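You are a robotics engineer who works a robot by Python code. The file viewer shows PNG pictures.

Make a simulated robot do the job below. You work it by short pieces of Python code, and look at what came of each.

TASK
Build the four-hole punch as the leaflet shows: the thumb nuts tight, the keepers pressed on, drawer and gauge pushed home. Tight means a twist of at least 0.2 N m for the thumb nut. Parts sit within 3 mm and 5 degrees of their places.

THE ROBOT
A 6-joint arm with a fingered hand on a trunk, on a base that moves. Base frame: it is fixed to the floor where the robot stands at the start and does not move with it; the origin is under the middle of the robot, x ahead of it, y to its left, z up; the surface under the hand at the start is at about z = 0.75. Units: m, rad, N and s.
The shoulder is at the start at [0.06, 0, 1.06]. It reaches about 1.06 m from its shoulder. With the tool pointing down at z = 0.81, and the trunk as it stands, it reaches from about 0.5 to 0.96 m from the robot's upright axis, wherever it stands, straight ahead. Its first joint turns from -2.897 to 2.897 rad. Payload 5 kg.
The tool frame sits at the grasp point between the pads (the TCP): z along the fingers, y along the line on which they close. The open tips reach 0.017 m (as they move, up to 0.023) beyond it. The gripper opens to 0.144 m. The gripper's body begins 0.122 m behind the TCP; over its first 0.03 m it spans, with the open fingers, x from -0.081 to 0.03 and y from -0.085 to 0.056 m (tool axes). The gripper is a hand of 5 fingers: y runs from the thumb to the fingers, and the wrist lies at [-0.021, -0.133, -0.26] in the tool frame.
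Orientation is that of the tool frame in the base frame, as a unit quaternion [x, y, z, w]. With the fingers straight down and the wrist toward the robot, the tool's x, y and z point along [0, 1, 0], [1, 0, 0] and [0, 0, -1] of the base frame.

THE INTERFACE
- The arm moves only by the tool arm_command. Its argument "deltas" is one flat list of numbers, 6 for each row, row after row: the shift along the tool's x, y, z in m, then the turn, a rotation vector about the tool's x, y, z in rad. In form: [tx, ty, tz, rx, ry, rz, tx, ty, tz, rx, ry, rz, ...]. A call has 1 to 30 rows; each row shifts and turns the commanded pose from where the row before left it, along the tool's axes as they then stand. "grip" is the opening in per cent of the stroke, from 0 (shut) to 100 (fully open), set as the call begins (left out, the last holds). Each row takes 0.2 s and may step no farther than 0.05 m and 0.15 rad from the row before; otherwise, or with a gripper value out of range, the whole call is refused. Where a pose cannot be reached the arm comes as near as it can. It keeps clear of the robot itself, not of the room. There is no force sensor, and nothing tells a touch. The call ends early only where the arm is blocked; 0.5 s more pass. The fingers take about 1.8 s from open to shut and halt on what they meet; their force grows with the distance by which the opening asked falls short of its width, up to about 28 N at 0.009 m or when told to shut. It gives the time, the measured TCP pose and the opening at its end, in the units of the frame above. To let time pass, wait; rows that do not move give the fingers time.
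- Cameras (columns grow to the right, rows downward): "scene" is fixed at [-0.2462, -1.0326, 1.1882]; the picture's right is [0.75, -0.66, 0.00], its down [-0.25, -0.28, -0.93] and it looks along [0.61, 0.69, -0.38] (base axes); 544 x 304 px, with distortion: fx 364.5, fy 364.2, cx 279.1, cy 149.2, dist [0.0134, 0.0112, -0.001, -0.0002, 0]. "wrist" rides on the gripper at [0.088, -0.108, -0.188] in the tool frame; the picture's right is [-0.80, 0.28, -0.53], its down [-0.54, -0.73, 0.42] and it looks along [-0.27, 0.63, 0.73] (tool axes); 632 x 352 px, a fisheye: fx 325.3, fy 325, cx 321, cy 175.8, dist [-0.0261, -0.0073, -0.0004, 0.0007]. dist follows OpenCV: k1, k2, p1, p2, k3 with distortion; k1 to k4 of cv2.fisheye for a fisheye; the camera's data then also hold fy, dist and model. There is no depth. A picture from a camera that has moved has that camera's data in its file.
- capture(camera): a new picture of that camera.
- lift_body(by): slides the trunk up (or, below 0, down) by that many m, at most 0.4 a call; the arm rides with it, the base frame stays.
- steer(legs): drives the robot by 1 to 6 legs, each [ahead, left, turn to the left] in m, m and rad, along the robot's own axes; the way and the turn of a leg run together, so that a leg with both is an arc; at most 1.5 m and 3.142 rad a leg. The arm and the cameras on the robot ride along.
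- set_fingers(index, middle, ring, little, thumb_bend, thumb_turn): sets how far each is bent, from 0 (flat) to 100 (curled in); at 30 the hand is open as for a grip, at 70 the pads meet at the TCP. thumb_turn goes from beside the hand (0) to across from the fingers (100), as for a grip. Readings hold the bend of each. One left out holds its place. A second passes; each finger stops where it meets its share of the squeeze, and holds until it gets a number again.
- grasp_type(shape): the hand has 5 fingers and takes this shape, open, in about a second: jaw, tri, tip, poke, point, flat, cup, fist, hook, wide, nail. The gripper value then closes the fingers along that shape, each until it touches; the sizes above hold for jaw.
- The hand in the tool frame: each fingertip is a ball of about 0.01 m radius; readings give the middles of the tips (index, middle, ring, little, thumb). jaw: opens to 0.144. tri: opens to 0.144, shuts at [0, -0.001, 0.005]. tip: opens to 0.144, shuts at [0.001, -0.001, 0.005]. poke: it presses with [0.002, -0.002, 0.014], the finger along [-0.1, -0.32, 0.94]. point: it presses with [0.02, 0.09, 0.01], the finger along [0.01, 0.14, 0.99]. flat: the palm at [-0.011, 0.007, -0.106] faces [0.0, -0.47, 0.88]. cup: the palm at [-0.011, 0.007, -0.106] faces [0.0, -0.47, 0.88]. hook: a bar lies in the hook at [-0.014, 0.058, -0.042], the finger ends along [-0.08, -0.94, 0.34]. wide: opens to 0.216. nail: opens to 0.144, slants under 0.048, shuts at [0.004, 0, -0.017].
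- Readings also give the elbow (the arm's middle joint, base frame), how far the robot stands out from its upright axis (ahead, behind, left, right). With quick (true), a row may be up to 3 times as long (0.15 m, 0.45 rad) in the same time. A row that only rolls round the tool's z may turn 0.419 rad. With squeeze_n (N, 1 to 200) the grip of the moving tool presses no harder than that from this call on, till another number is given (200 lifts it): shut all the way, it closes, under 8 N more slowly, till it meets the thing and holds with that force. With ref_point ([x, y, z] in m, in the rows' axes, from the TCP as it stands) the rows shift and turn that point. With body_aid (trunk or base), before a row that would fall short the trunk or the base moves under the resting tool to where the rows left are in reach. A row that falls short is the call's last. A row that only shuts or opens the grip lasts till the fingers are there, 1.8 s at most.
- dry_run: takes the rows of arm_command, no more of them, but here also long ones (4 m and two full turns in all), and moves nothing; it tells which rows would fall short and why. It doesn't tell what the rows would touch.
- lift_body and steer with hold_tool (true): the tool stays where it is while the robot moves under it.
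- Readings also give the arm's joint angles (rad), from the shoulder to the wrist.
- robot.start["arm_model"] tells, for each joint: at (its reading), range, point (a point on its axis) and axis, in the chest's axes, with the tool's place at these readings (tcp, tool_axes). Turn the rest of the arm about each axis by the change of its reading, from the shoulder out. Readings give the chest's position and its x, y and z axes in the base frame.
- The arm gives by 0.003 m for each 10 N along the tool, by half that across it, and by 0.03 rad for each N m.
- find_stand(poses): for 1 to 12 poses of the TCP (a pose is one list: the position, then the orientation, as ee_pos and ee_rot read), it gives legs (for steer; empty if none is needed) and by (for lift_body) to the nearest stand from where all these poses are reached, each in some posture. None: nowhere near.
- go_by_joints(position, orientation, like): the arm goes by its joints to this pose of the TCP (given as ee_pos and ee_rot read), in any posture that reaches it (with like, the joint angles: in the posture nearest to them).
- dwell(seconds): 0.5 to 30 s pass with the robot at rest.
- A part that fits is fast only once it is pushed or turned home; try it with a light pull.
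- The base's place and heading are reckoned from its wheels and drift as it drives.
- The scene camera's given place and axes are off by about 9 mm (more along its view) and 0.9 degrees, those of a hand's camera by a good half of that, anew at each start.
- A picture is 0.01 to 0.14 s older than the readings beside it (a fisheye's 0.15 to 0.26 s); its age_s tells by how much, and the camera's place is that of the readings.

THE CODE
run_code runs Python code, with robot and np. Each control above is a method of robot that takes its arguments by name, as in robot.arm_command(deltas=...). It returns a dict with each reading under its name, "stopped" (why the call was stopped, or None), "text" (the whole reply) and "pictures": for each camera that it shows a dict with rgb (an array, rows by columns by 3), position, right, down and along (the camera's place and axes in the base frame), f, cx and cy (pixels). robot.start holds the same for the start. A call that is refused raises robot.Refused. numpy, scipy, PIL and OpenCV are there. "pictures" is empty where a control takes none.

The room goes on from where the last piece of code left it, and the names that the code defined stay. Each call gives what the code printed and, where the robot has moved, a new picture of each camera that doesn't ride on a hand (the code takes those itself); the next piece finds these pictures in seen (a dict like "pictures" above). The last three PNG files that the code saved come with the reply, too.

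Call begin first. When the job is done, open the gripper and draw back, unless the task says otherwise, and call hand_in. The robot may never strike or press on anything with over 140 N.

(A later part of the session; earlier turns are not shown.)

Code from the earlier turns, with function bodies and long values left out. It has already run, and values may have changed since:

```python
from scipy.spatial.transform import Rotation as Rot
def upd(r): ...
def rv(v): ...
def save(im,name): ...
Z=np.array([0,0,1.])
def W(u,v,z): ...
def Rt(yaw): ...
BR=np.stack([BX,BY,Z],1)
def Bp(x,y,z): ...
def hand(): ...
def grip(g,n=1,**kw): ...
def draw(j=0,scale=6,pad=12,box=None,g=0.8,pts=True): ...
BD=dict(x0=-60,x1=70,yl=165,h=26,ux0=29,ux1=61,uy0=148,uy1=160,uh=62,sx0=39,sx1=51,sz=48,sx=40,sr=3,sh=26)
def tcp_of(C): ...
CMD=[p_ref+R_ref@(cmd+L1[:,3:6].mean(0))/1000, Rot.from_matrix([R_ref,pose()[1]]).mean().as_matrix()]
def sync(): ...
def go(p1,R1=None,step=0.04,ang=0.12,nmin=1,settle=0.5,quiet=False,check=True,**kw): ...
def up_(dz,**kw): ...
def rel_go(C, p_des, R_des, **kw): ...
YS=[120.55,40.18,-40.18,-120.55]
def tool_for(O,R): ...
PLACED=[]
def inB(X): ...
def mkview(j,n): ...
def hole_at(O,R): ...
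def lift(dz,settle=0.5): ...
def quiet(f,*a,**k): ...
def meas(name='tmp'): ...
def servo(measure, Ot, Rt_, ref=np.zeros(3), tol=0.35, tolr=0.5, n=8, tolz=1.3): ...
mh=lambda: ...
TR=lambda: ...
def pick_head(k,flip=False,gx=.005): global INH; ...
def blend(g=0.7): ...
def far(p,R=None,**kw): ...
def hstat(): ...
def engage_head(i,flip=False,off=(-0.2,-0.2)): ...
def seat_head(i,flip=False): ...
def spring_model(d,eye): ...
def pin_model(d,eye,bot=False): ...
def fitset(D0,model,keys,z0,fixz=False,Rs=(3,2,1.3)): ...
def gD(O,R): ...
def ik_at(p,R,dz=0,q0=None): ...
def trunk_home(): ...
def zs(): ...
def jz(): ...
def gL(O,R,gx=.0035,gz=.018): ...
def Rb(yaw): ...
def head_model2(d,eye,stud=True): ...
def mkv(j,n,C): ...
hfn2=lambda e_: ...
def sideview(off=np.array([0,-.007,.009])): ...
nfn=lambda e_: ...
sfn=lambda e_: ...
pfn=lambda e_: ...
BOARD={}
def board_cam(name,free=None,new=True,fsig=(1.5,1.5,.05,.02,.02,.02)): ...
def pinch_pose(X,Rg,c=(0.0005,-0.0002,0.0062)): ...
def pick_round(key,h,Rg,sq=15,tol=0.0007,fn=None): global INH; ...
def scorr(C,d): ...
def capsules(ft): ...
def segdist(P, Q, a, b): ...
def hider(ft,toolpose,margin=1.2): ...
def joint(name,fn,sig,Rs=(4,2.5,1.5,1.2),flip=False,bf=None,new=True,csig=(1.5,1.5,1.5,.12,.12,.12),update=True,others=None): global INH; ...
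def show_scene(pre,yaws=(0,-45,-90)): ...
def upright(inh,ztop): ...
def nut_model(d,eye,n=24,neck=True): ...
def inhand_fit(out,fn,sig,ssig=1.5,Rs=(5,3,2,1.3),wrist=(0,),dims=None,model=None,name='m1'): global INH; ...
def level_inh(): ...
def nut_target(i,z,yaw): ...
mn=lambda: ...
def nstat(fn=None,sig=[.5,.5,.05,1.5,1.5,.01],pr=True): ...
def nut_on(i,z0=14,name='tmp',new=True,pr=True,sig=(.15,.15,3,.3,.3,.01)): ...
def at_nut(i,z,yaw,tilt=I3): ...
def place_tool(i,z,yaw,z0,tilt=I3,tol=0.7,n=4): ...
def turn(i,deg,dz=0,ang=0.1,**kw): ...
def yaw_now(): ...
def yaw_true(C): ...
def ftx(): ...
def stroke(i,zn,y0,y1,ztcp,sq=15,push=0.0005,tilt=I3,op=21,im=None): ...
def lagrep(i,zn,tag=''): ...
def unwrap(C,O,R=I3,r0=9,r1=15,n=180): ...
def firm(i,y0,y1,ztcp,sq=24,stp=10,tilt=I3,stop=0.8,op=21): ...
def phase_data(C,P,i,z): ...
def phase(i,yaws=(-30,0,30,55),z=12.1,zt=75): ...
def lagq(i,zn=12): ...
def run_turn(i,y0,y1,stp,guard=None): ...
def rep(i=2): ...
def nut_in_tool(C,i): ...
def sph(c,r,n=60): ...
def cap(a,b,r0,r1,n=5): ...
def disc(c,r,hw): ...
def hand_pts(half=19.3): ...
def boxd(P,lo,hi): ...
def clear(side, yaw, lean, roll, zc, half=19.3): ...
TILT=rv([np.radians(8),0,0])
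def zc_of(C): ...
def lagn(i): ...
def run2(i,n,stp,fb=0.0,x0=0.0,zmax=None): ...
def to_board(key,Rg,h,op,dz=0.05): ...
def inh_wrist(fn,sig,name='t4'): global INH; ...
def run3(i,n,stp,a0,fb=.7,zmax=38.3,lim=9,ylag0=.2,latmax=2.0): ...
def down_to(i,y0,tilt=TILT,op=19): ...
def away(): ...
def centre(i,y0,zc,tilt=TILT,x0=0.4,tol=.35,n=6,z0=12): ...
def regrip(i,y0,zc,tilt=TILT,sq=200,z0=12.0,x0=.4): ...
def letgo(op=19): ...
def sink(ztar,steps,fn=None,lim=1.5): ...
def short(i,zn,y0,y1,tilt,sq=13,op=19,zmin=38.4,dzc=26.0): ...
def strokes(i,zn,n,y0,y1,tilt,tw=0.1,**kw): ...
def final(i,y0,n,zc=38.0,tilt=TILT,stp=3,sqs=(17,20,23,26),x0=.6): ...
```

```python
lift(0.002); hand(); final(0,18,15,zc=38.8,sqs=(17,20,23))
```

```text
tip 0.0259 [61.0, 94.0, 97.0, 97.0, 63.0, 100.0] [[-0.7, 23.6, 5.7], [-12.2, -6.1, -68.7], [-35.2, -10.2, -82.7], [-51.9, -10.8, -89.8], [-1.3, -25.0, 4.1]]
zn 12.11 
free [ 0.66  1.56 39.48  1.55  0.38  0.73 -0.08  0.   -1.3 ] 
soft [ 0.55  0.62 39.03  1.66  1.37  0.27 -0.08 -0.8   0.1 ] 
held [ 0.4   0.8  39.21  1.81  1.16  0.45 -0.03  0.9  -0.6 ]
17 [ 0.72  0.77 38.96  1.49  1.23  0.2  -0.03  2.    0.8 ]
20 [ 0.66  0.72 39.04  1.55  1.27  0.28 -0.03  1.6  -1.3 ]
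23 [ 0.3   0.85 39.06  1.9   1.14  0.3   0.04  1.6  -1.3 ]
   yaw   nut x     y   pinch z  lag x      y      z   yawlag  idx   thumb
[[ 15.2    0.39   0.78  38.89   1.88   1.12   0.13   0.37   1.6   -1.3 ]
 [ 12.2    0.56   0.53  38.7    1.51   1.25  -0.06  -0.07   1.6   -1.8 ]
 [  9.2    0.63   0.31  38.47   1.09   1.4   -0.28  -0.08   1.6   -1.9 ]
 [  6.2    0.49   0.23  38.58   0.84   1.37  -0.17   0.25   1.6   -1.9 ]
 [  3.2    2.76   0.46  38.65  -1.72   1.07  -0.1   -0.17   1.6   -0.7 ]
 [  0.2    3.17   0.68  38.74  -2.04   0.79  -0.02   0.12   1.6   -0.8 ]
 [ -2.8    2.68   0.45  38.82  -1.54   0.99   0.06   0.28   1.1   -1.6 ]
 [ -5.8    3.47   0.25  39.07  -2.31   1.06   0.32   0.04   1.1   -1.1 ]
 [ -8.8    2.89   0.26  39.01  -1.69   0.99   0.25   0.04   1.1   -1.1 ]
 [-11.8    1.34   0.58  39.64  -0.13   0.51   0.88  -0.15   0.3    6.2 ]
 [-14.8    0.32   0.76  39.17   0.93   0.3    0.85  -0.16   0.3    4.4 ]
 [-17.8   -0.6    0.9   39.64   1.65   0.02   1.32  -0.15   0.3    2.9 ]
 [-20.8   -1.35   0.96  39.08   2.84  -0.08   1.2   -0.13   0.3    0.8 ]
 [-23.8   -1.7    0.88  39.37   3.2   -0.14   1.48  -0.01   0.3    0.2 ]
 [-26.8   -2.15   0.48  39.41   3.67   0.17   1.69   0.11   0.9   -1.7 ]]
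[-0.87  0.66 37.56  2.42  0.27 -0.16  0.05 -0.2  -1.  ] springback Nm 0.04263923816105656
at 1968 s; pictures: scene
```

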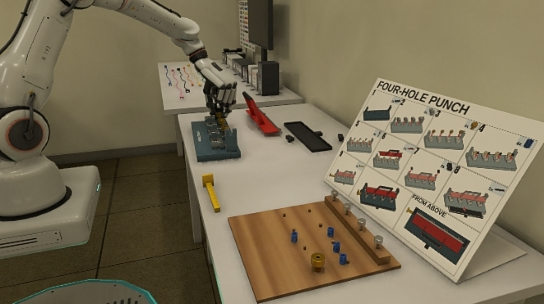

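```python
lift(0.001)
for k in range(2): z1,a,b=short(0,12,22,-34,TILT,sq=18,zmin=38.4); print(a,b)
```

```text
z 11.93 start [ 0.68  0.32 38.56] end [-0.03 -0.99 39.67] lag [-0.78  0.82  0.37] twist 0.20 Nm tips [ 1.4 -2.4]
[-0.03 -0.99 39.67  1.72  0.9   0.7   0.19  1.4  -2.4 ] [-0.81 -0.12 39.29  2.5   0.08  0.33 -0.15  0.4   0.1 ]
z 12.10 start [ 0.41 -0.01 38.97] end [-0.5  -1.28 40.12] lag [-0.68  0.17  1.67] twist 0.21 Nm tips [ 1.2 -2.7]
[-0.5  -1.28 40.12  1.47  1.29  0.41  0.39  1.2  -2.7 ] [-1.18 -0.87 38.46  2.15  1.12 -1.25  0.03  0.3  -2.7 ]
at 1989 s; pictures: scene
```

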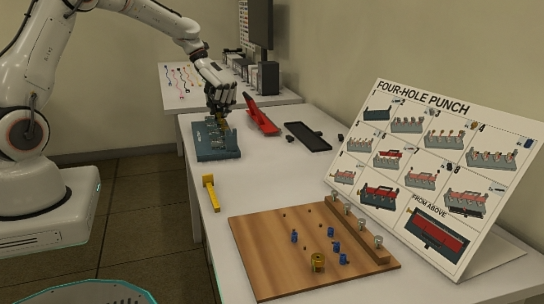

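```python
lift(0.001); final(0,15,13,zc=37.9,sqs=(18,21,24,27),x0=.3)
```

```text
zn 11.89 
free [-0.02  0.93 38.21  1.17  1.24  0.58 -0.07 -0.2   0.2 ] 
soft [ 0.02  0.89 38.2   1.13  1.3   0.57 -0.07  1.3   0.3 ] 
held [ 0.16  0.92 38.02  1.    1.28  0.39 -0.04  1.3  -0.1 ]
18 [ 0.2   0.93 37.98  0.95  1.28  0.35 -0.    1.3  -0.4 ]
21 [ 0.2   1.08 37.96  0.95  1.12  0.33  0.    1.3  -0.4 ]
24 [-0.12  0.93 37.82  1.27  1.3   0.19  0.06  1.3  -0.4 ]
27 [-0.05  0.94 37.9   1.2   1.27  0.27  0.04  1.5  -0.4 ]
guard
   yaw   nut x     y   pinch z  lag x      y      z   yawlag  idx   thumb
[[12.    0.26  0.66 37.53  0.97  1.54 -0.1   0.39  1.5  -0.4 ]
 [ 9.    0.65  1.21 37.66  0.47  0.89  0.03 -0.01  6.3  -1.5 ]
 [ 6.   -0.01  1.72 37.69  0.74  0.33  0.06  0.22  4.6  -0.8 ]
 [ 3.    0.01  1.98 38.12  0.8  -0.04  0.5   0.36  5.4  14.6 ]
 [-0.   -7.99  1.12 41.94  8.79  0.22  4.31  0.03  5.6   9.5 ]]
[-0.89  2.66 37.56  1.79 -0.66 -0.07 -0.29 -0.8   0.  ] springback Nm 0.19078500568197068
at 2005 s; pictures: scene
```

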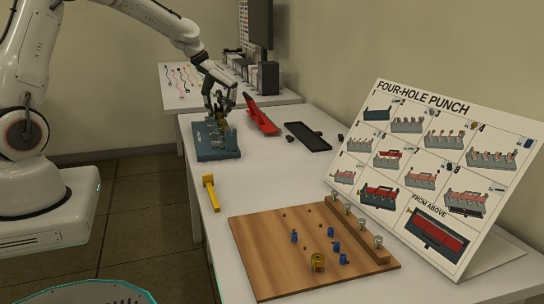

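```python
lift(0.002)
def trace(i,y0,n,stp,sq,zc=38.0,tilt=TILT,push=0.0,x0=.3):
    turn(i,y0+3-yaw_now(),ang=.15); quiet(centre,i,y0,zc,tilt,x0,tol=.5,z0=12); a0=lagn(i)
    if sq: grip(0,squeeze_n=sq)
    if push: lift(-push/1000)
    L=[np.r_[yaw_now(),lagn(i)]]
    for k in range(n):
        turn(i,-stp); a=lagn(i); L.append(np.r_[yaw_now(),a])
        if abs(a[0])>3.5 or a[2]>42: print('guard'); break
    grip(19); upd(robot.dwell(seconds=.5)); b=lagn(i) ; 
    if push: lift(push/1000)
    blend(.7); L=np.array(L); print('free',a0,'\n',L,'\nafter',b); return L
L1=trace(0,20,13,4,20,push=0.8)
```

```text
guard
free [ 0.9   0.29 37.55  0.22  0.24  0.45  0.07 -0.5   0.  ] 
 [[19.97  0.61  0.3  37.51  0.5   0.12  1.2   0.14  1.2  -1.1 ]
 [15.97  0.17  0.26 37.48  0.94  0.08  1.17  0.53  1.2  -2.3 ]
 [11.97  0.73 -0.02 37.32  0.36  0.3   1.01  0.56  1.2  -1.5 ]
 [ 7.97  0.98 -0.36 37.07  0.1   0.61  0.77  0.43  1.2  -1.8 ]
 [ 3.97  3.85 -0.19 37.39 -2.77  0.35  1.08  0.29  0.7  -0.5 ]] 
after [ 0.33 -0.48 37.32  0.73  0.63  1.02  0.12  0.3   0.3 ]
at 2020 s; pictures: scene
```

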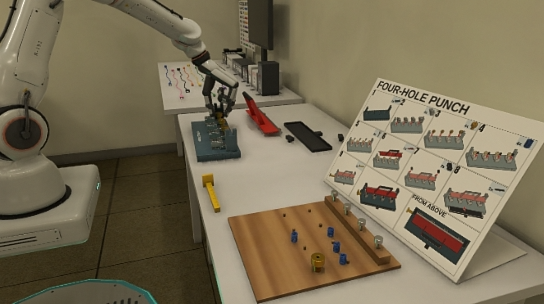

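```python
lift(0.001)
z1,a,b=short(0,12,22,-34,TILT,sq=21,zmin=38.0); print(a,b)
```

```text
z 11.82 start [ 0.07  0.88 37.89] end [-0.12 -0.62 38.43] lag [0.31 1.27 0.59] twist 0.34 Nm tips [ 1.9 -1.6]
[-0.12 -0.62 38.43  1.21  1.28  1.17  0.3   1.9  -1.6 ] [ 0.2   0.76 37.83  0.9   0.01  0.57 -0.28  1.3   0.1 ]
at 2030 s; pictures: scene
```

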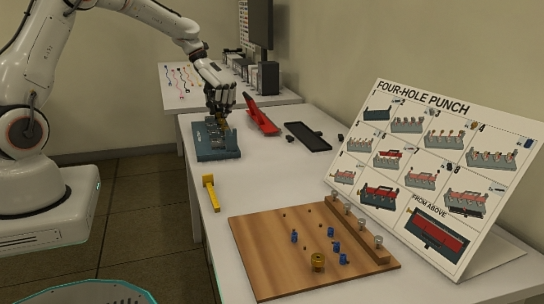

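```python
turn(0,30,ang=.15); blend(.6); lift(0.016); blend(.8); up_(0.04,quiet=True); trunk_home()
PLACED.append((Bp(BD['sx'],YS[0],11.95),BR,nfn))
to_board('N3',Rt(-15),0.0205,24)
C,O2,R2=board_cam('t1','N3'); save(draw(0,3,box=(100,60,500,340)),'m2'); hand()
pick_round('N3',0.0205,Rt(-15),sq=15)
```

```text
go err [-1.1  3.4  0.8] [ 0.1  -0.21 -0.01]
go err [-2.   3.5 -1.7] [ 0.26 -0.   -0.06]
go err [-0.2  0.9 -3. ] [ 0.41 -0.06 -0.06]
go err [-1.6 -1.2  2.5] [-0.26  0.   -0.16]
fit n [411] med|r| [0.21]
cam [ 1.25  0.36 -0.   -0.07  0.07  0.03] [0.09 0.11 0.2 ] obj [-0.08  0.19 -0.  ]
tip 0.0342 [60.0, 93.0, 95.0, 96.0, 60.0, 100.0] [[0.1, 27.3, 6.7], [-11.3, -5.5, -67.3], [-35.7, -10.8, -79.3], [-51.5, -11.4, -88.3], [0.4, -27.5, 3.4]]
fit n [409] med|r| [0.2]
cam [ 1.24  0.37  0.05 -0.07  0.08  0.03] [0.09 0.12 0.2 ] obj [-0.1   0.17  0.  ]
d [ -2.58   1.5  -10.58]
d [ -0.15   0.42 -11.7 ]
fit n [417] med|r| [0.23]
cam [ 0.66  0.56 -1.    0.02  0.08 -0.02] [0.06 0.07 0.17] obj [-0.03  0.29  0.  ]
before [ 0.35 -0.45 26.87]
tip 0.0183 [66.0, 100.0, 100.0, 100.0, 64.0, 100.0] [[1.1, 16.6, 5.6], [-11.7, -5.6, -80.7], [-34.6, -9.1, -92.0], [-51.7, -9.6, -99.0], [-0.2, -21.9, 4.7]]
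fit n [382] med|r| [0.2]
cam [ 0.64  0.54 -1.07  0.05  0.08 -0.02] [0.06 0.07 0.17] obj [-0.87  0.72  0.  ]
after [ 0.71 -1.72 26.71] axis [ 0.   -0.01 -1.  ]
at 2053 s; pictures: scene, m2.png, m1.png
```

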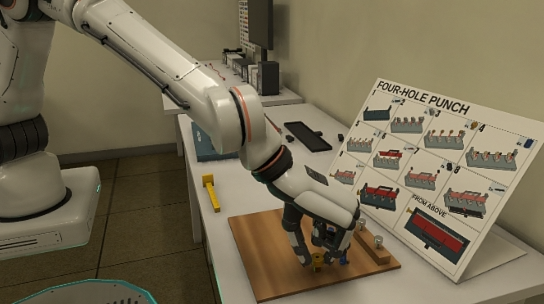

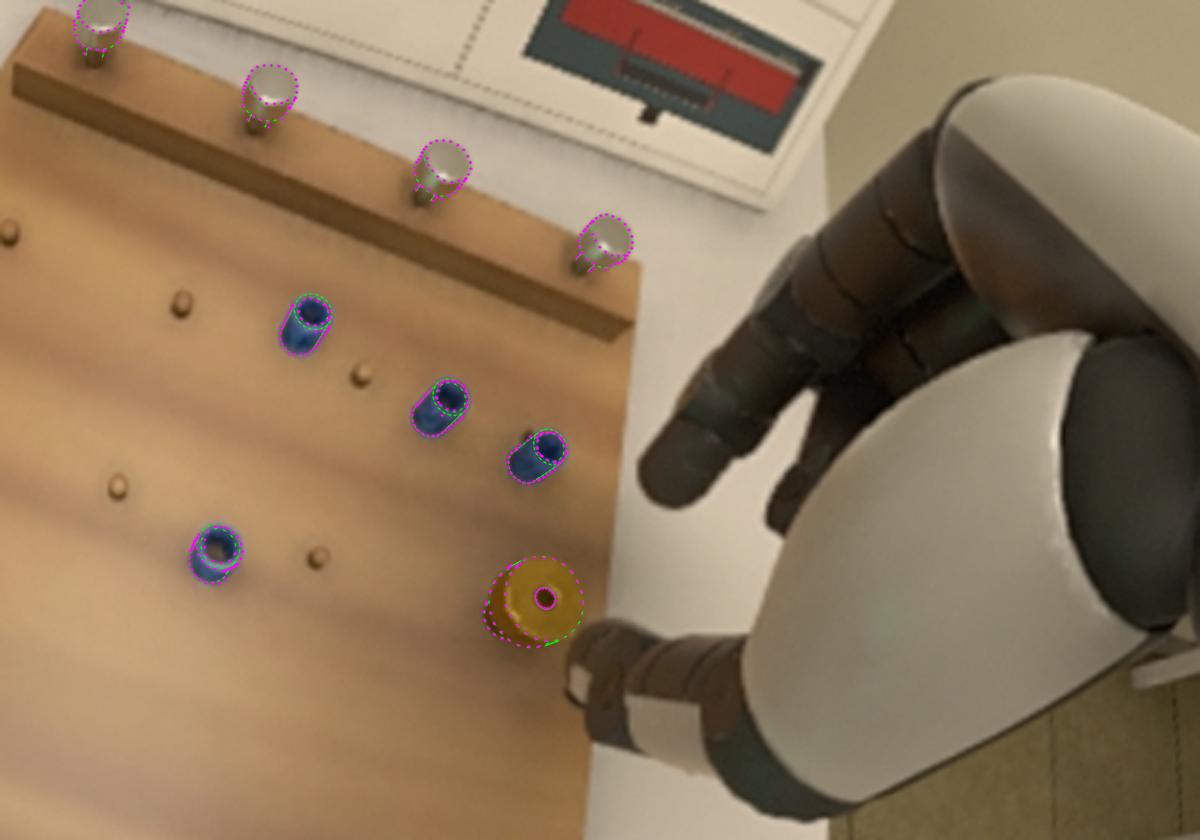

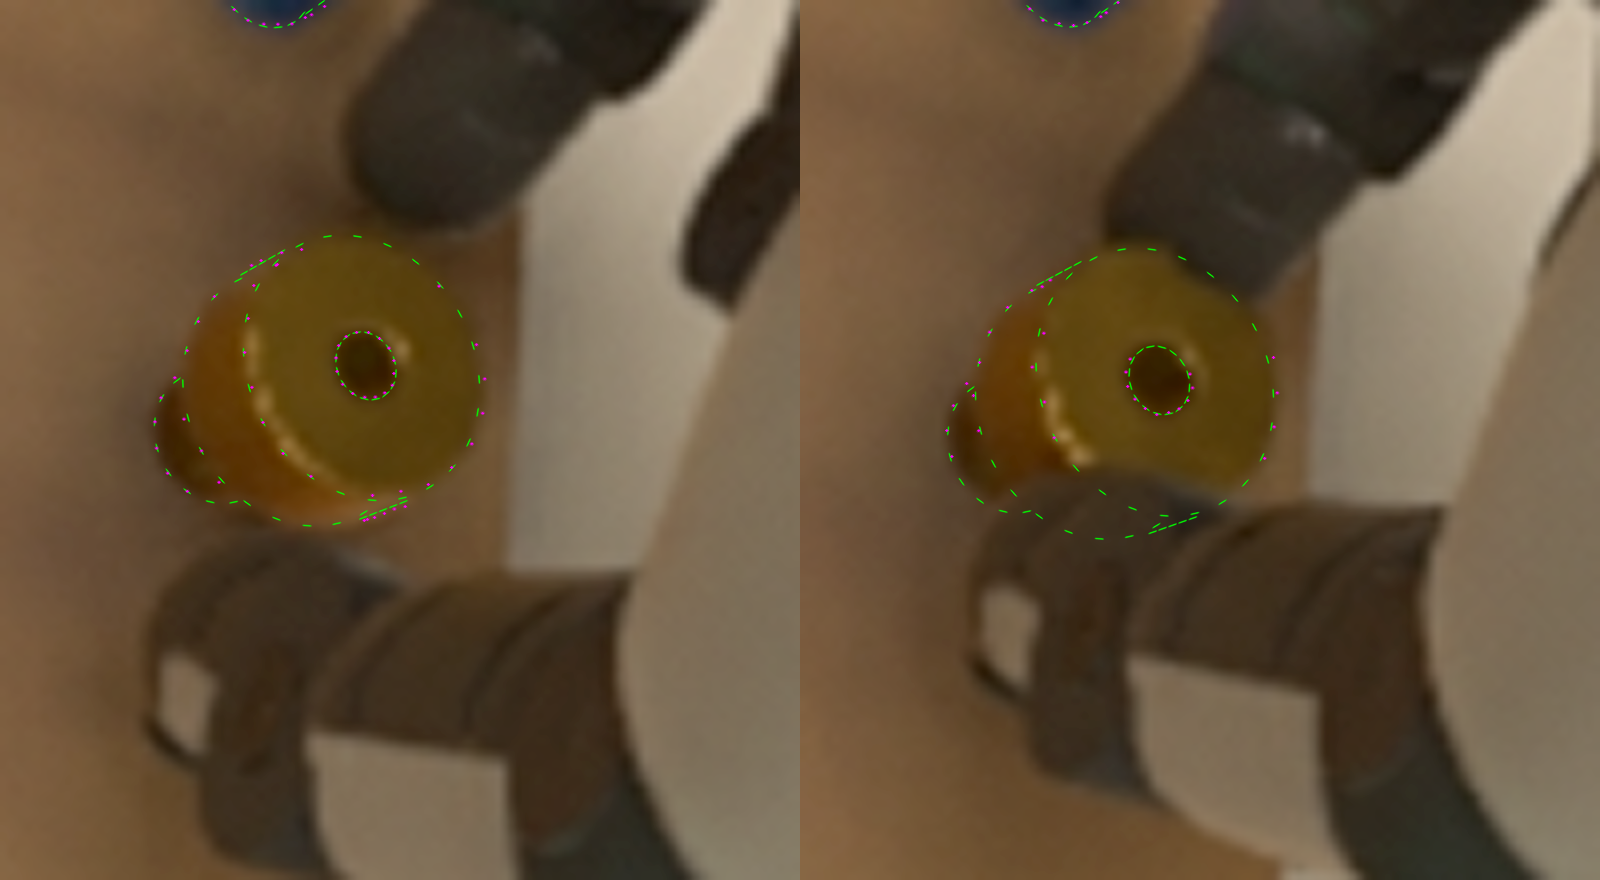

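```python
del BOARD['N3']
lift(0.015); blend(.7); up_(0.04,quiet=True); trunk_home(); inh_wrist(nfn,[1,1,.3,2,2,.01])
up_(0.95-CMD[0][2],quiet=True); far(W(0.34,-0.6,0.98),quiet=True); out=show_scene('n3',yaws=(0,-45)); x=inhand_fit(out,nfn,[1,1,.3,2,2,.01],wrist=(0,1),name='m2'); far(W(0.34,-0.6,0.98),Rt(-15),quiet=True)
INH=level_inh()
far(W(0.38,-0.2,0.95),Rb(10),quiet=True)
i=3; yw=16
p,R=tool_for(*nut_target(i,75,yw)); far(np.r_[p[:2],0.94],R,quiet=True); far(p,R)
C,O2,R2=joint('tmp',nfn,[.03,.03,.03,.03,.03,.01],update=False)
p,R=tool_for(*nut_target(i,55,yw)); rel_go(C,p,R,step=.01)
C,O2,R2=joint('tmp',nfn,[.03,.03,.03,.03,.03,.01],update=False)
p,R=tool_for(*nut_target(i,36,yw)); rel_go(C,p,R,step=.01)
C,O2,R2=servo(mn,*nut_target(i,29.5,yw)); save(draw(0,5,box=(200,150,420,330)),'m1')
```

```text
fit n [46] med|r| [0.18]
in tool [ 1.16 -1.67 26.7 ] [ 0.01 -0.   -1.  ] [ 0.32  0.33  0.01 -0.01  1.05 -0.  ] [0.27 0.25 0.28 0.43 0.61 0.01]
go err [ 2.2 -0.9  3.4] [ 0.18 -0.11  0.06]
fit n [56, 25, 42, 41] med|r| [0.26, 0.18, 0.31, 0.36]
in tool [ 0.93 -1.46 26.55] axis [ 0.01  0.01 -1.  ] sd [0.17 0.24 0.28 0.34 0.33 0.01] scene off [-1.33  0.05  1.72]
go err [-1.  -3.4 -2.3] [-0.14  0.18 -0.3 ]
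go err [ 3.7 -0.3  3.2] [0.27 0.15 0.07]
go err [ 3.5 -0.6  0.9] [-0.15 -0.05 -0.09]
fit n [709] med|r| [0.22]
cam corr [-0.28  0.05 -0.53 -0.03 -0.1  -0.06] sd [0.09 0.08 0.13]
in tool [ 0.93 -1.46 26.55] axis [ 0.01  0.01 -1.  ] | on base [  43.72 -119.59   75.83] [ -0.31  -0.15 105.91] sd [0.03 0.03 0.03 0.03 0.03 0.01]
go err [-3.8  2.4  0.3] [-0.23 -0.25 -0.11]
fit n [701] med|r| [0.23]
cam corr [ 0.16 -0.45 -0.46 -0.04 -0.16 -0.1 ] sd [0.07 0.06 0.12]
in tool [ 0.93 -1.46 26.55] axis [ 0.01  0.01 -1.  ] | on base [  37.91 -120.52   54.22] [ -0.38  -0.13 105.9 ] sd [0.03 0.03 0.03 0.03 0.03 0.01]
go err [-1.7  3.1 -1.4] [-0.17  0.04 -0.21]
 servo err [-0.08 -0.08 -5.94] [ 0.02 -0.18  0.1 ]
 servo err [-0.62  0.47  0.34] [-0.   -0.18  0.1 ]
 servo err [-0.53 -0.   -0.05] [ 0.01 -0.16  0.1 ]
 servo err [ 0.56 -0.01  0.04] [ 0.  -0.2  0.1]
go err [-3.1  0.7 -0.5] [-0.17  0.04 -0.21]
 servo err [-0.18  0.83 -0.24] [-0.02 -0.24  0.08]
 servo err [-1.14 -0.24 -0.06] [ 0.01 -0.17  0.09]
 servo err [0.75 0.38 0.63] [-0.01 -0.2   0.07]
 servo err [ 0.05  1.21 -0.81] [-0.02 -0.2   0.09]
 servo: not within tolerance
at 2088 s; pictures: scene, m2.png, m1.png
```

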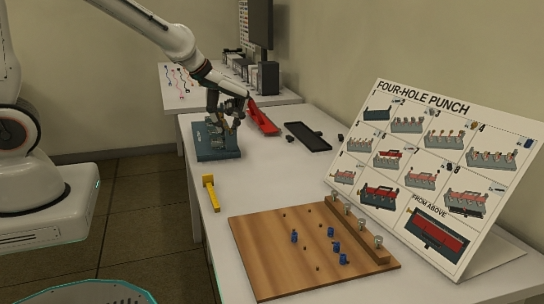

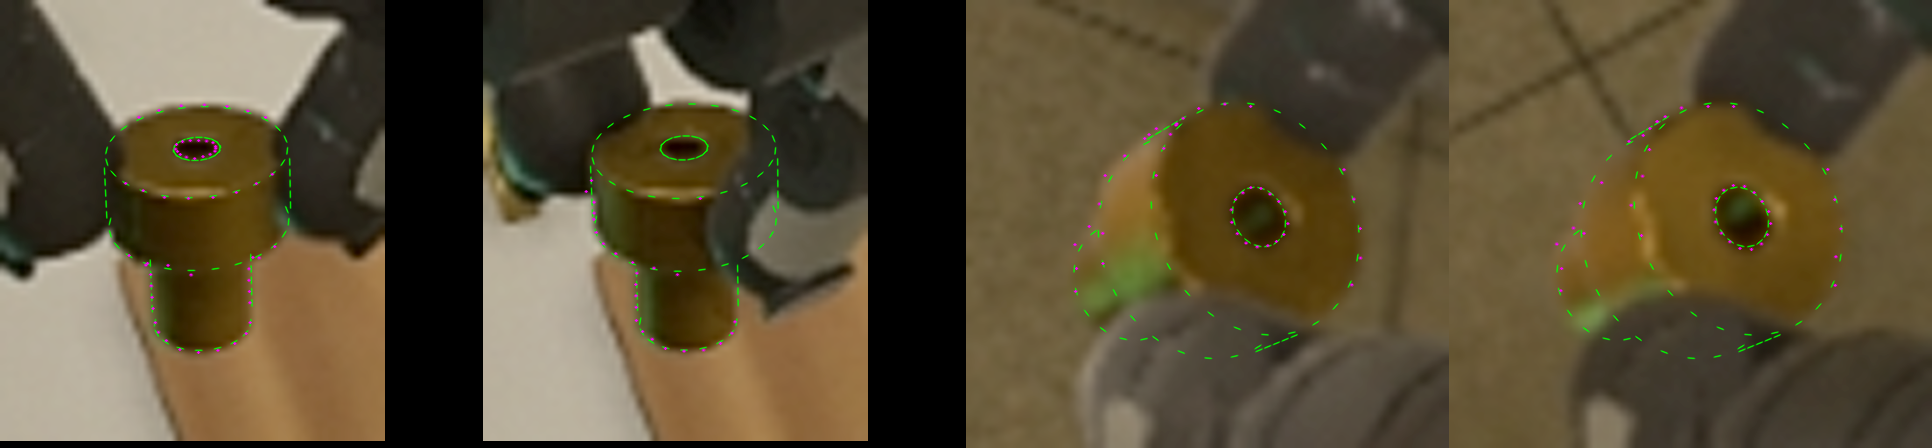

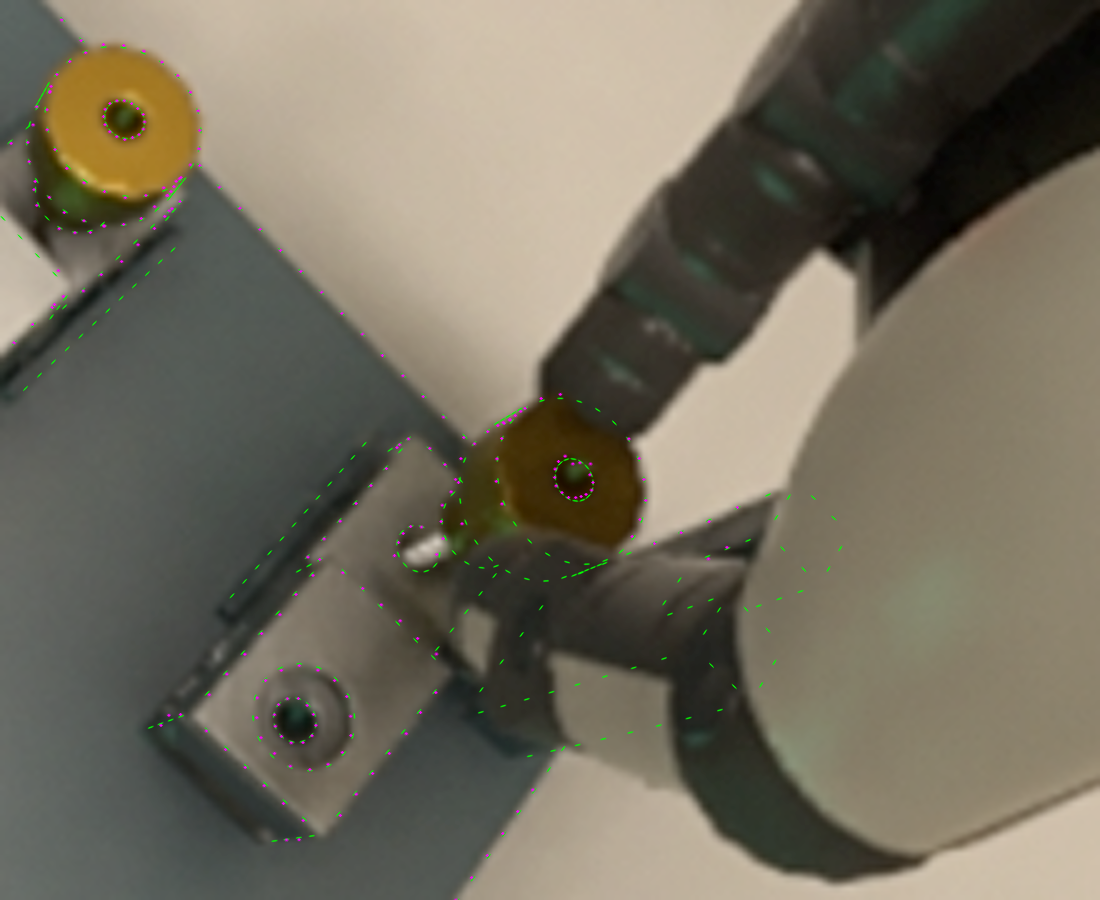

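```python
def servo(measure,Ot,Rt_,ref=np.zeros(3),tol=0.4,tolr=0.5,n=14,tolz=1.5):
    # measure() -> C,O,R of the held part ; brings its point ref (mm, part frame) to the target pose
    k=0
    for it in range(n):
        C,O,R=measure(); a=O+R@ref/1000; b=Ot+Rt_@ref/1000; er=(b-a); w_=Rot.from_matrix(Rt_@R.T).as_rotvec()
        print(' servo err',(BR.T@er*1000).round(2),np.degrees(BR.T@w_).round(2))
        if np.hypot(*er[:2])<tol/1000 and abs(er[2])<tolz/1000 and np.degrees(np.linalg.norm(w_))<tolr: servo.ok=True; return C,O,R
        if it==n-1: break
        if np.degrees(np.linalg.norm(w_))<tolr*.6: w_=w_*0
        if np.linalg.norm(er)>0.002: g=1.0; k=0
        else: k+=1; g=max(0.35,0.8/k**.7)
        p,Rr=tcp_of(C); Rd=rv(w_); d=(a+g*er+Rd@(p-a))-p
        if np.linalg.norm(d)<0.0012: go(CMD[0]+Z*0.002,quiet=True,settle=0); d=d-Z*0.002
        quiet(go,CMD[0]+d,Rd@CMD[1],step=.01,ang=.05,quiet=True)
    print(' servo: not within tolerance'); servo.ok=False; return C,O,R
C,O2,R2=servo(mn,*nut_target(3,29.5,16))
if servo.ok: o=sink(15.5,2.5)
save(draw(0,5,box=(200,150,420,330)),'m1')
```

```text
servo err [ 0.04  1.2  -0.8 ] [-0.02 -0.21  0.09]
go err [-3.7 -0.1 -1.1] [-0.28 -0.19 -0.14]
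 servo err [ 0.68 -0.8   0.35] [ 0.01 -0.16  0.06]
go err [-3.7  0.1 -1.2] [-0.19 -0.12 -0.14]
 servo err [ 0.57 -0.68  0.24] [ 0.03 -0.17  0.12]
 servo err [-0.4  -0.75 -0.53] [ 0.02 -0.17  0.1 ]
 servo err [-0.18  0.06  0.59] [-0.   -0.16  0.12]
rigid [  41.32 -120.6    28.93] fit [  41.24 -120.86   28.93] axis [ 0.02 -0.  ] true-cmd [-2.59 -0.86 -1.67] jz -108.2 [  1.1  16.6   5.6   0.6 -21.4   2.6]
rigid [  41.48 -120.09   26.33] fit [  41.37 -120.31   26.33] axis [ 0.02 -0.01] true-cmd [-2.42 -0.36 -1.77] jz -107.0 [  1.1  16.6   5.6   0.6 -21.4   2.6]
rigid [  41.74 -120.44   24.44] fit [  41.75 -120.49   24.44] axis [0.01 0.01] true-cmd [-2.17 -0.71 -1.15] jz -105.9 [  1.1  16.6   5.6   1.  -21.7   4.6]
rigid [  41.77 -120.27   21.18] fit [  41.62 -120.18   21.17] axis [0.   0.01] true-cmd [-2.16 -0.54 -1.92] jz -108.8 [  1.6  15.    4.3   0.9 -20.4   2.7]
rigid [  41.85 -119.83   18.94] fit [  41.81 -119.81   18.94] axis [0.   0.01] true-cmd [-2.06 -0.08 -1.66] jz -108.5 [  1.6  15.    4.3   0.9 -20.4   2.7]
rigid [  41.42 -120.47   16.18] fit [  41.31 -120.14   16.17] axis [-0.02 -0.01] true-cmd [-2.54 -0.72 -1.92] jz -106.9 [  1.6  15.    4.3   0.7 -20.4   4.3]
rigid [  41.4  -120.66   15.89] fit [  41.4  -120.42   15.89] axis [-0.01 -0.01] true-cmd [-2.58 -0.93 -1.53] jz -107.1 [  1.   14.6   5.2   1.4 -20.4   2.8]
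rigid [  41.39 -120.7    15.82] fit [  41.22 -120.61   15.82] axis [-0.01 -0.  ] true-cmd [-2.6  -0.96 -1.21] jz -107.1 [  1.   14.6   5.2   1.4 -20.4   2.8]
at 2102 s; pictures: scene, m1.png
```

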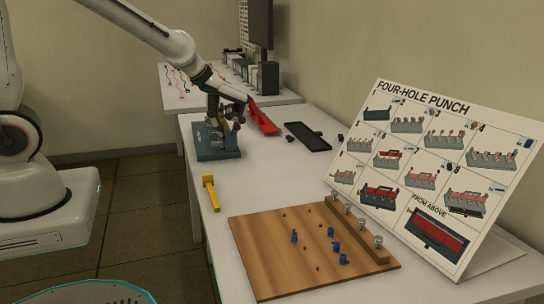

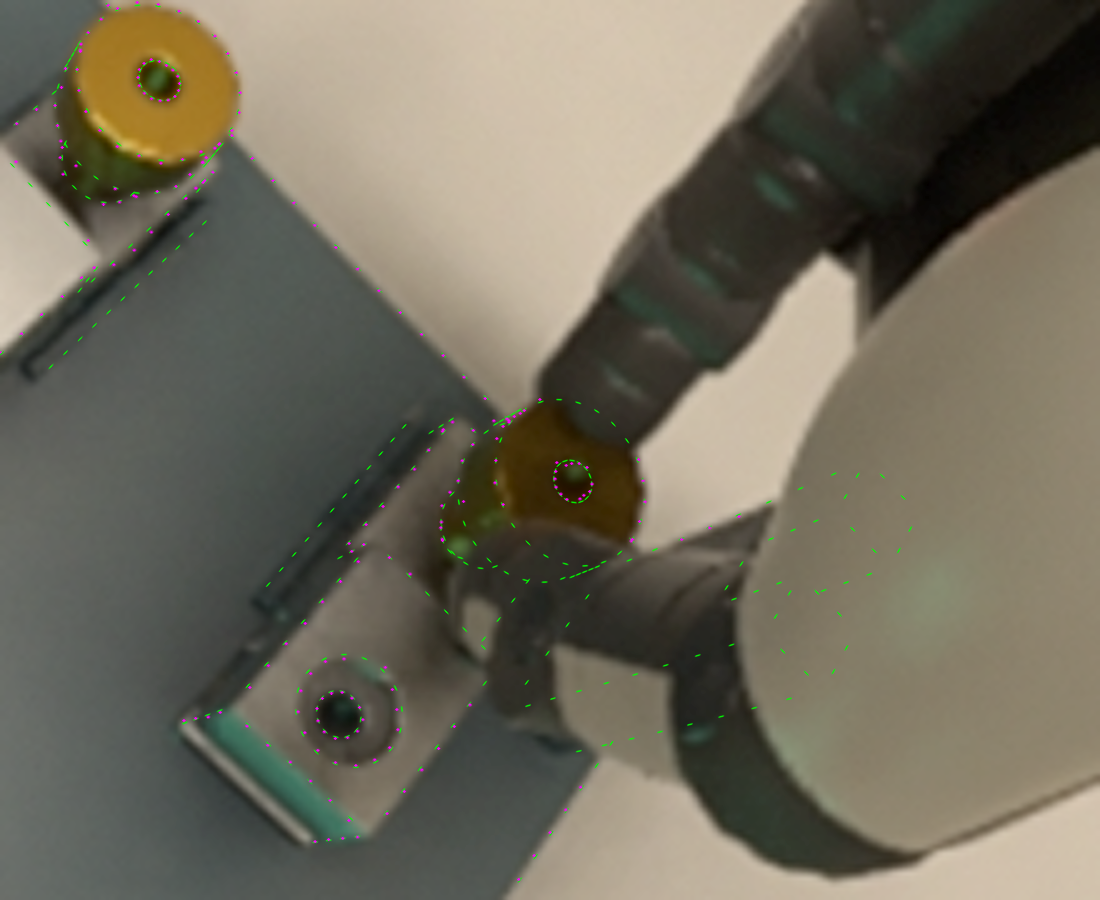

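```python
i=3
C,zn=nut_on(i,15.5); turn(i,-14,ang=.1); hand(); letgo(20); C,zn=nut_on(i,15.5); save(draw(0,5,box=(200,150,420,330)),'m1')
LEAN=rv([0,np.radians(-10),0])@TILT
print([ (y,np.round(clear(-1,y,-10,8,39,24),1).tolist()) for y in (42,40,38,-4,-6,-8,-10,-12)])
print([ (y,np.round(clear(-1,y,-16,8,39,24),1).tolist()) for y in (42,40,38,-4,-6,-8,-10,-12,-16)])
```

```text
nut z 15.82 +- 0.31 xy [-0.01  0.  ] | tcp [  42.85 -121.52   42.36] yaw 15.9 true-cmd [-2.6  -0.95 -1.22]
go err [-3.2 -0.1 -0.7] [ 0.19 -0.33  0.23]
tip 0.0175 [67.0, 100.0, 100.0, 100.0, 64.0, 100.0] [[1.0, 14.6, 5.2], [-12.0, -4.2, -83.4], [-35.9, -6.8, -93.9], [-52.4, -7.0, -99.4], [1.4, -20.4, 2.8]]
nut z 15.92 +- 0.29 xy [-0.02 -0.02] | tcp [  43.44 -120.95   41.44] yaw 2.2 true-cmd [ 0.2   0.12 -0.85]
[(42, [2.0, 5.0]), (40, [2.7, 4.4]), (38, [3.3, 3.7]), (-4, [8.8, 2.6]), (-6, [8.0, 2.6]), (-8, [7.0, 2.6]), (-10, [6.0, 2.6]), (-12, [5.0, 2.6])]
[(42, [2.0, 4.8]), (40, [3.0, 4.7]), (38, [3.6, 4.1]), (-4, [11.4, 2.3]), (-6, [10.5, 2.3]), (-8, [9.6, 2.3]), (-10, [8.7, 2.3]), (-12, [7.8, 2.3]), (-16, [5.9, 2.3])]
at 2106 s; pictures: scene, m1.png
```

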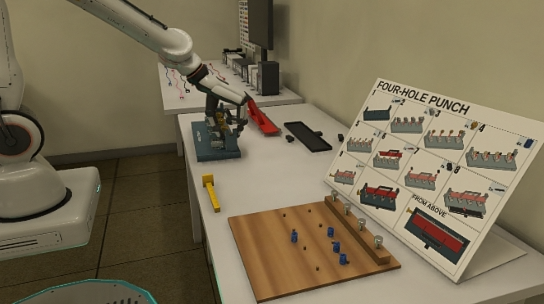

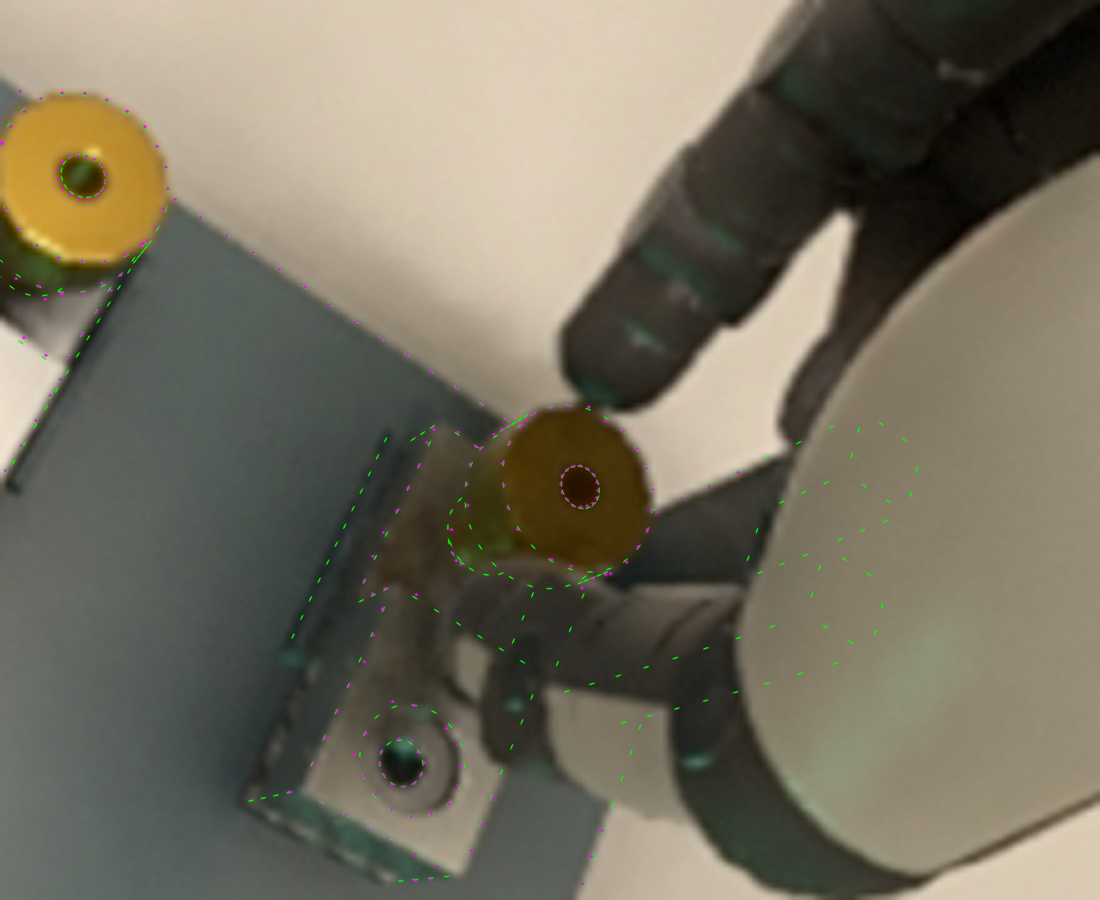

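```python
go(*at_nut(3,42.5,12,LEAN),quiet=True); blend(.6); print(lagn(3))
zn=15.8
for k in range(3): zn,a,b=short(3,zn,35,-11,LEAN)
C,z_=nut_on(3,zn); save(draw(0,5,box=(200,150,420,330)),'m1')
```

```text
[ 0.14  0.96 41.72  0.3  -0.31 -1.08 -0.01  0.1   0.1 ]
z 16.01 start [-0.1  -0.06 41.76] end [ 0.64 -0.26 41.61] lag [-0.15 -0.   -0.05] twist -0.02 Nm tips [0.7 0.4]
z 15.87 start [ 0.31  0.71 42.12] end [ 0.05  0.4  41.38] lag [-0.91  0.58 -0.17] twist 0.01 Nm tips [0.8 0.2]
z 15.80 start [ 0.01  0.78 41.52] end [ 0.26 -0.44 41.07] lag [ 0.26 -0.37 -0.93] twist -0.03 Nm tips [ 1.1 -0.3]
nut z 16.03 +- 0.27 xy [-0.11  0.03] | tcp [  42.88 -120.41   41.97] yaw -12.4 true-cmd [-0.83 -0.6   0.23]
at 2138 s; pictures: scene, m1.png
```

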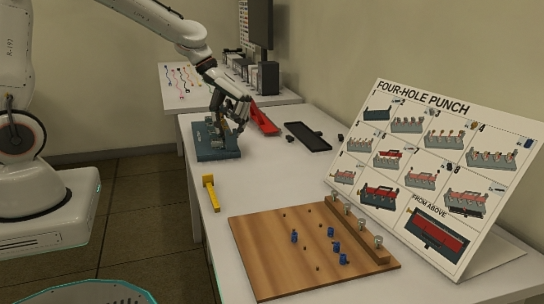

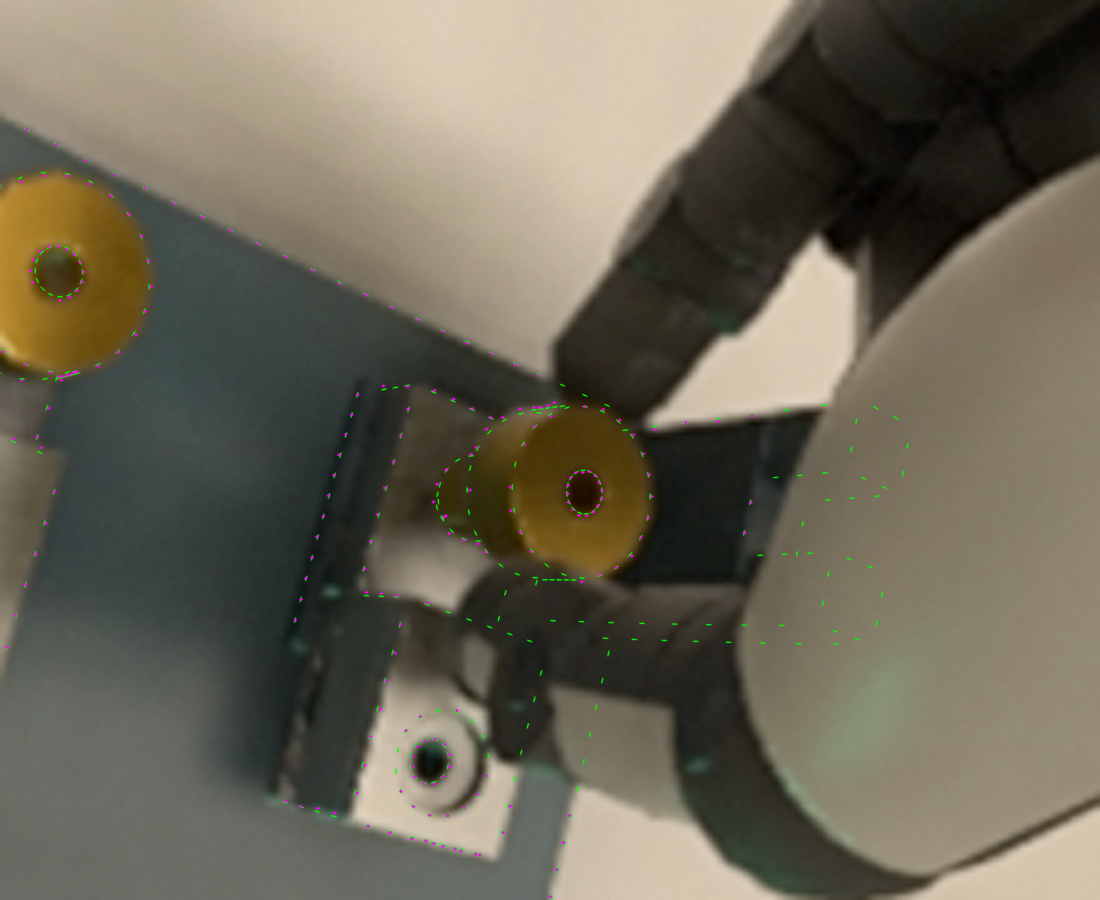

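```python
zn=strokes(3,15.7,16,35,-12,LEAN,tw=0.2,op=20.5,dzc=25.5); print(zn)
```

```text
z 15.65 start [ 0.29  0.31 41.32] end [ 0.58  0.18 41.09] lag [ 0.04  0.45 -0.59] twist -0.00 Nm tips [ 1.1 -0.3]
z 15.51 start [-0.35  1.43 41.1 ] end [ 0.09  0.82 40.42] lag [-0.06 -0.41  0.04] twist -0.02 Nm tips [1.1 0.2]
z 15.41 start [ 0.42 -0.45 41.68] end [-0.12  0.04 41.17] lag [-1.09 -0.42 -0.12] twist -0.03 Nm tips [ 1.1 -0.8]
go err [ 3.4  0.3 -1.5] [ 0.12  0.01 -0.21]
z 15.33 start [-0.22  0.67 41.34] end [ 0.28  0.54 40.65] lag [-0.78 -0.57  0.83] twist -0.04 Nm tips [1.5 0.1]
z 15.16 start [ 0.45  0.46 40.95] end [ 0.03  0.39 40.22] lag [-0.16 -0.65 -0.6 ] twist 0.00 Nm tips [ 1.  -0.9]
z 14.98 start [-0.31  1.8  40.47] end [-0.37  0.69 40.23] lag [ 0.15 -0.15 -1.  ] twist -0.01 Nm tips [ 1.2 -0.3]
z 14.83 start [-0.32  1.5  40.58] end [-0.42  0.27 40.22] lag [-0.97  0.38 -0.6 ] twist 0.00 Nm tips [1.5 0.7]
z 14.75 start [ 0.39  1.24 40.45] end [ 0.49 -0.16 39.76] lag [-0.46 -0.41 -0.19] twist -0.05 Nm tips [0.9 0. ]
z 14.65 start [-0.13  0.93 39.96] end [-0.42  0.58 39.35] lag [-0.71  0.44  0.62] twist -0.03 Nm tips [1.3 0.2]
z 14.49 start [-0.25  2.06 39.89] end [ 0.52  0.88 39.88] lag [ 0.58  0.06 -1.34] twist -0.08 Nm tips [ 1.7 -0.2]
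z 14.38 start [-0.44  1.19 40.15] end [-0.54  0.23 39.7 ] lag [-0.16  0.02 -0.05] twist -0.02 Nm tips [0.4 0.5]
z 14.15 start [ 0.37  0.71 40.22] end [ 0.2 -0.4 39.6] lag [-0.68  0.02  0.46] twist -0.06 Nm tips [1.1 0.8]
z 14.25 start [ 0.38  0.58 39.58] end [ 0.05  0.4  38.64] lag [-1.41 -0.01  0.58] twist -0.02 Nm tips [ 0.6 -0.2]
z 14.04 start [-0.12  1.02 39.85] end [ 0.03  0.39 39.44] lag [-0.83  0.4  -0.09] twist -0.03 Nm tips [ 0.1 -0.3]
z 13.80 start [ 0.2   0.66 39.34] end [ 0.28  0.36 39.68] lag [-0.09  0.23 -1.03] twist 0.02 Nm tips [ 1.2 -0.4]
z 13.74 start [ 0.74  1.23 39.23] end [ 0.98  0.92 39.54] lag [-0.85  0.62 -0.15] twist -0.06 Nm tips [0.9 0.4]
13.761074318229573
at 2306 s; pictures: scene
```

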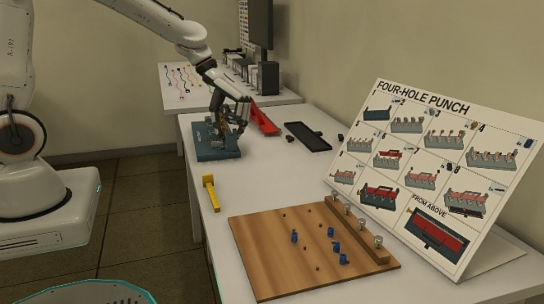

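```python
zn=strokes(3,zn,17,35,-12,LEAN,tw=0.13,op=20.5,dzc=25.5,sq=14); print(zn)
```

```text
z 13.65 start [-0.27 -0.52 39.42] end [ 0.07 -0.44 39.17] lag [-0.2  -0.79  0.43] twist -0.03 Nm tips [0.6 0.3]
z 13.50 start [ 0.    1.38 39.3 ] end [ 0.46 -0.16 38.45] lag [ 0.3  -0.22 -0.29] twist 0.00 Nm tips [ 0.4 -0.2]
z 13.38 start [ 0.67  0.56 39.22] end [ 0.52  0.14 39.2 ] lag [-0.67 -0.14 -1.12] twist -0.04 Nm tips [ 1.1 -0.6]
z 13.24 start [-0.17  1.88 38.91] end [ 0.11  0.92 38.3 ] lag [ 0.16 -0.28 -0.04] twist 0.01 Nm tips [1.3 0.2]
z 13.08 start [ 0.55  0.27 38.44] end [ 0.27 -0.31 38.09] lag [-0.59  0.05 -0.12] twist -0.02 Nm tips [ 0.9 -0.9]
z 12.94 start [ 0.34  0.64 38.62] end [ 0.37  0.48 38.16] lag [-0.67  0.3  -0.25] twist -0.03 Nm tips [0.9 0.1]
z 12.90 start [-0.22  0.99 38.31] end [-0.31 -0.04 38.1 ] lag [-0.73  0.61 -0.24] twist -0.04 Nm tips [ 1.2 -0.4]
z 12.82 start [-0.04 -0.29 38.36] end [ 0.05 -0.2  38.02] lag [-1.34 -0.52  0.51] twist -0.06 Nm tips [ 1.9 -0.5]
z 12.63 start [ 0.5   0.68 38.01] end [ 1.85  0.51 38.12] lag [-2.37 -0.5  -0.04] twist 0.00 Nm tips [1.5 0.1]
z 12.44 start [ 0.67  0.84 38.92] end [ 0.79 -0.1  38.77] lag [-0.29 -0.07 -0.17] twist -0.02 Nm tips [1.4 0.6]
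go err [-1.8 -3.3 -0.5] [-0.68  0.22 -0.26]
z 12.23 start [-0.2   0.87 38.15] end [ 5.01 -0.25 37.09] lag [-5.39  0.02 -0.84] twist -0.21 Nm tips [ 0.8 -5.8]
stop
12.315962688320393
at 2430 s; pictures: scene
```

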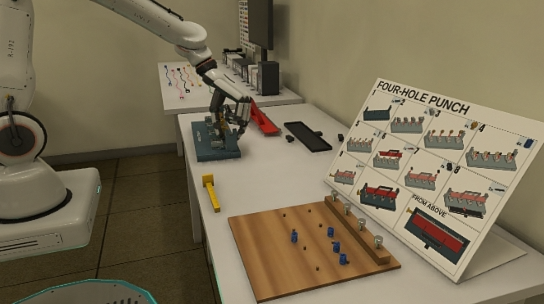

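```python
C,z_=nut_on(3,12.2); save(draw(0,5,box=(200,150,420,330)),'m1'); print(lagn(3)); hand()
lift(0.003); print(lagn(3))
zn=strokes(3,12.2,4,35,-12,LEAN,tw=0.13,op=20.5,zmin=39.3,sq=14); print(zn)
```

```text
nut z 12.42 +- 0.28 xy [-0.1  0. ] | tcp [  42.45 -119.38   37.89] yaw -13.1 true-cmd [ 0.8  -0.1   0.23]
[-0.53 -0.29 37.94  0.02  0.74  0.25 -0.02  0.   -0.2 ]
tip 0.0318 [61.0, 94.0, 95.0, 96.0, 62.0, 100.0] [[0.0, 25.7, 5.0], [-12.7, -6.5, -69.5], [-34.8, -10.3, -78.7], [-51.8, -12.0, -88.1], [-0.2, -26.1, 4.0]]
[-0.41  0.28 40.09  0.04  0.28 -0.6  -0.02  0.1  -0.2 ]
z 12.24 start [ 0.47 -0.16 39.86] end [-0.54  0.02 39.42] lag [-0.83 -0.44 -0.04] twist 0.00 Nm tips [ 1.  -0.7]
z 12.11 start [-0.04  0.24 39.01] end [-0.61  0.4  38.74] lag [-0.17  0.11  0.68] twist 0.04 Nm tips [ 1.1 -1.4]
z 12.18 start [ 0.02  0.89 39.2 ] end [-0.53 -0.1  38.96] lag [ 0.17  0.74 -0.18] twist 0.27 Nm tips [ 1.2 -1.5]
stop
12.087127686923171
at 2464 s; pictures: scene, m1.png
```

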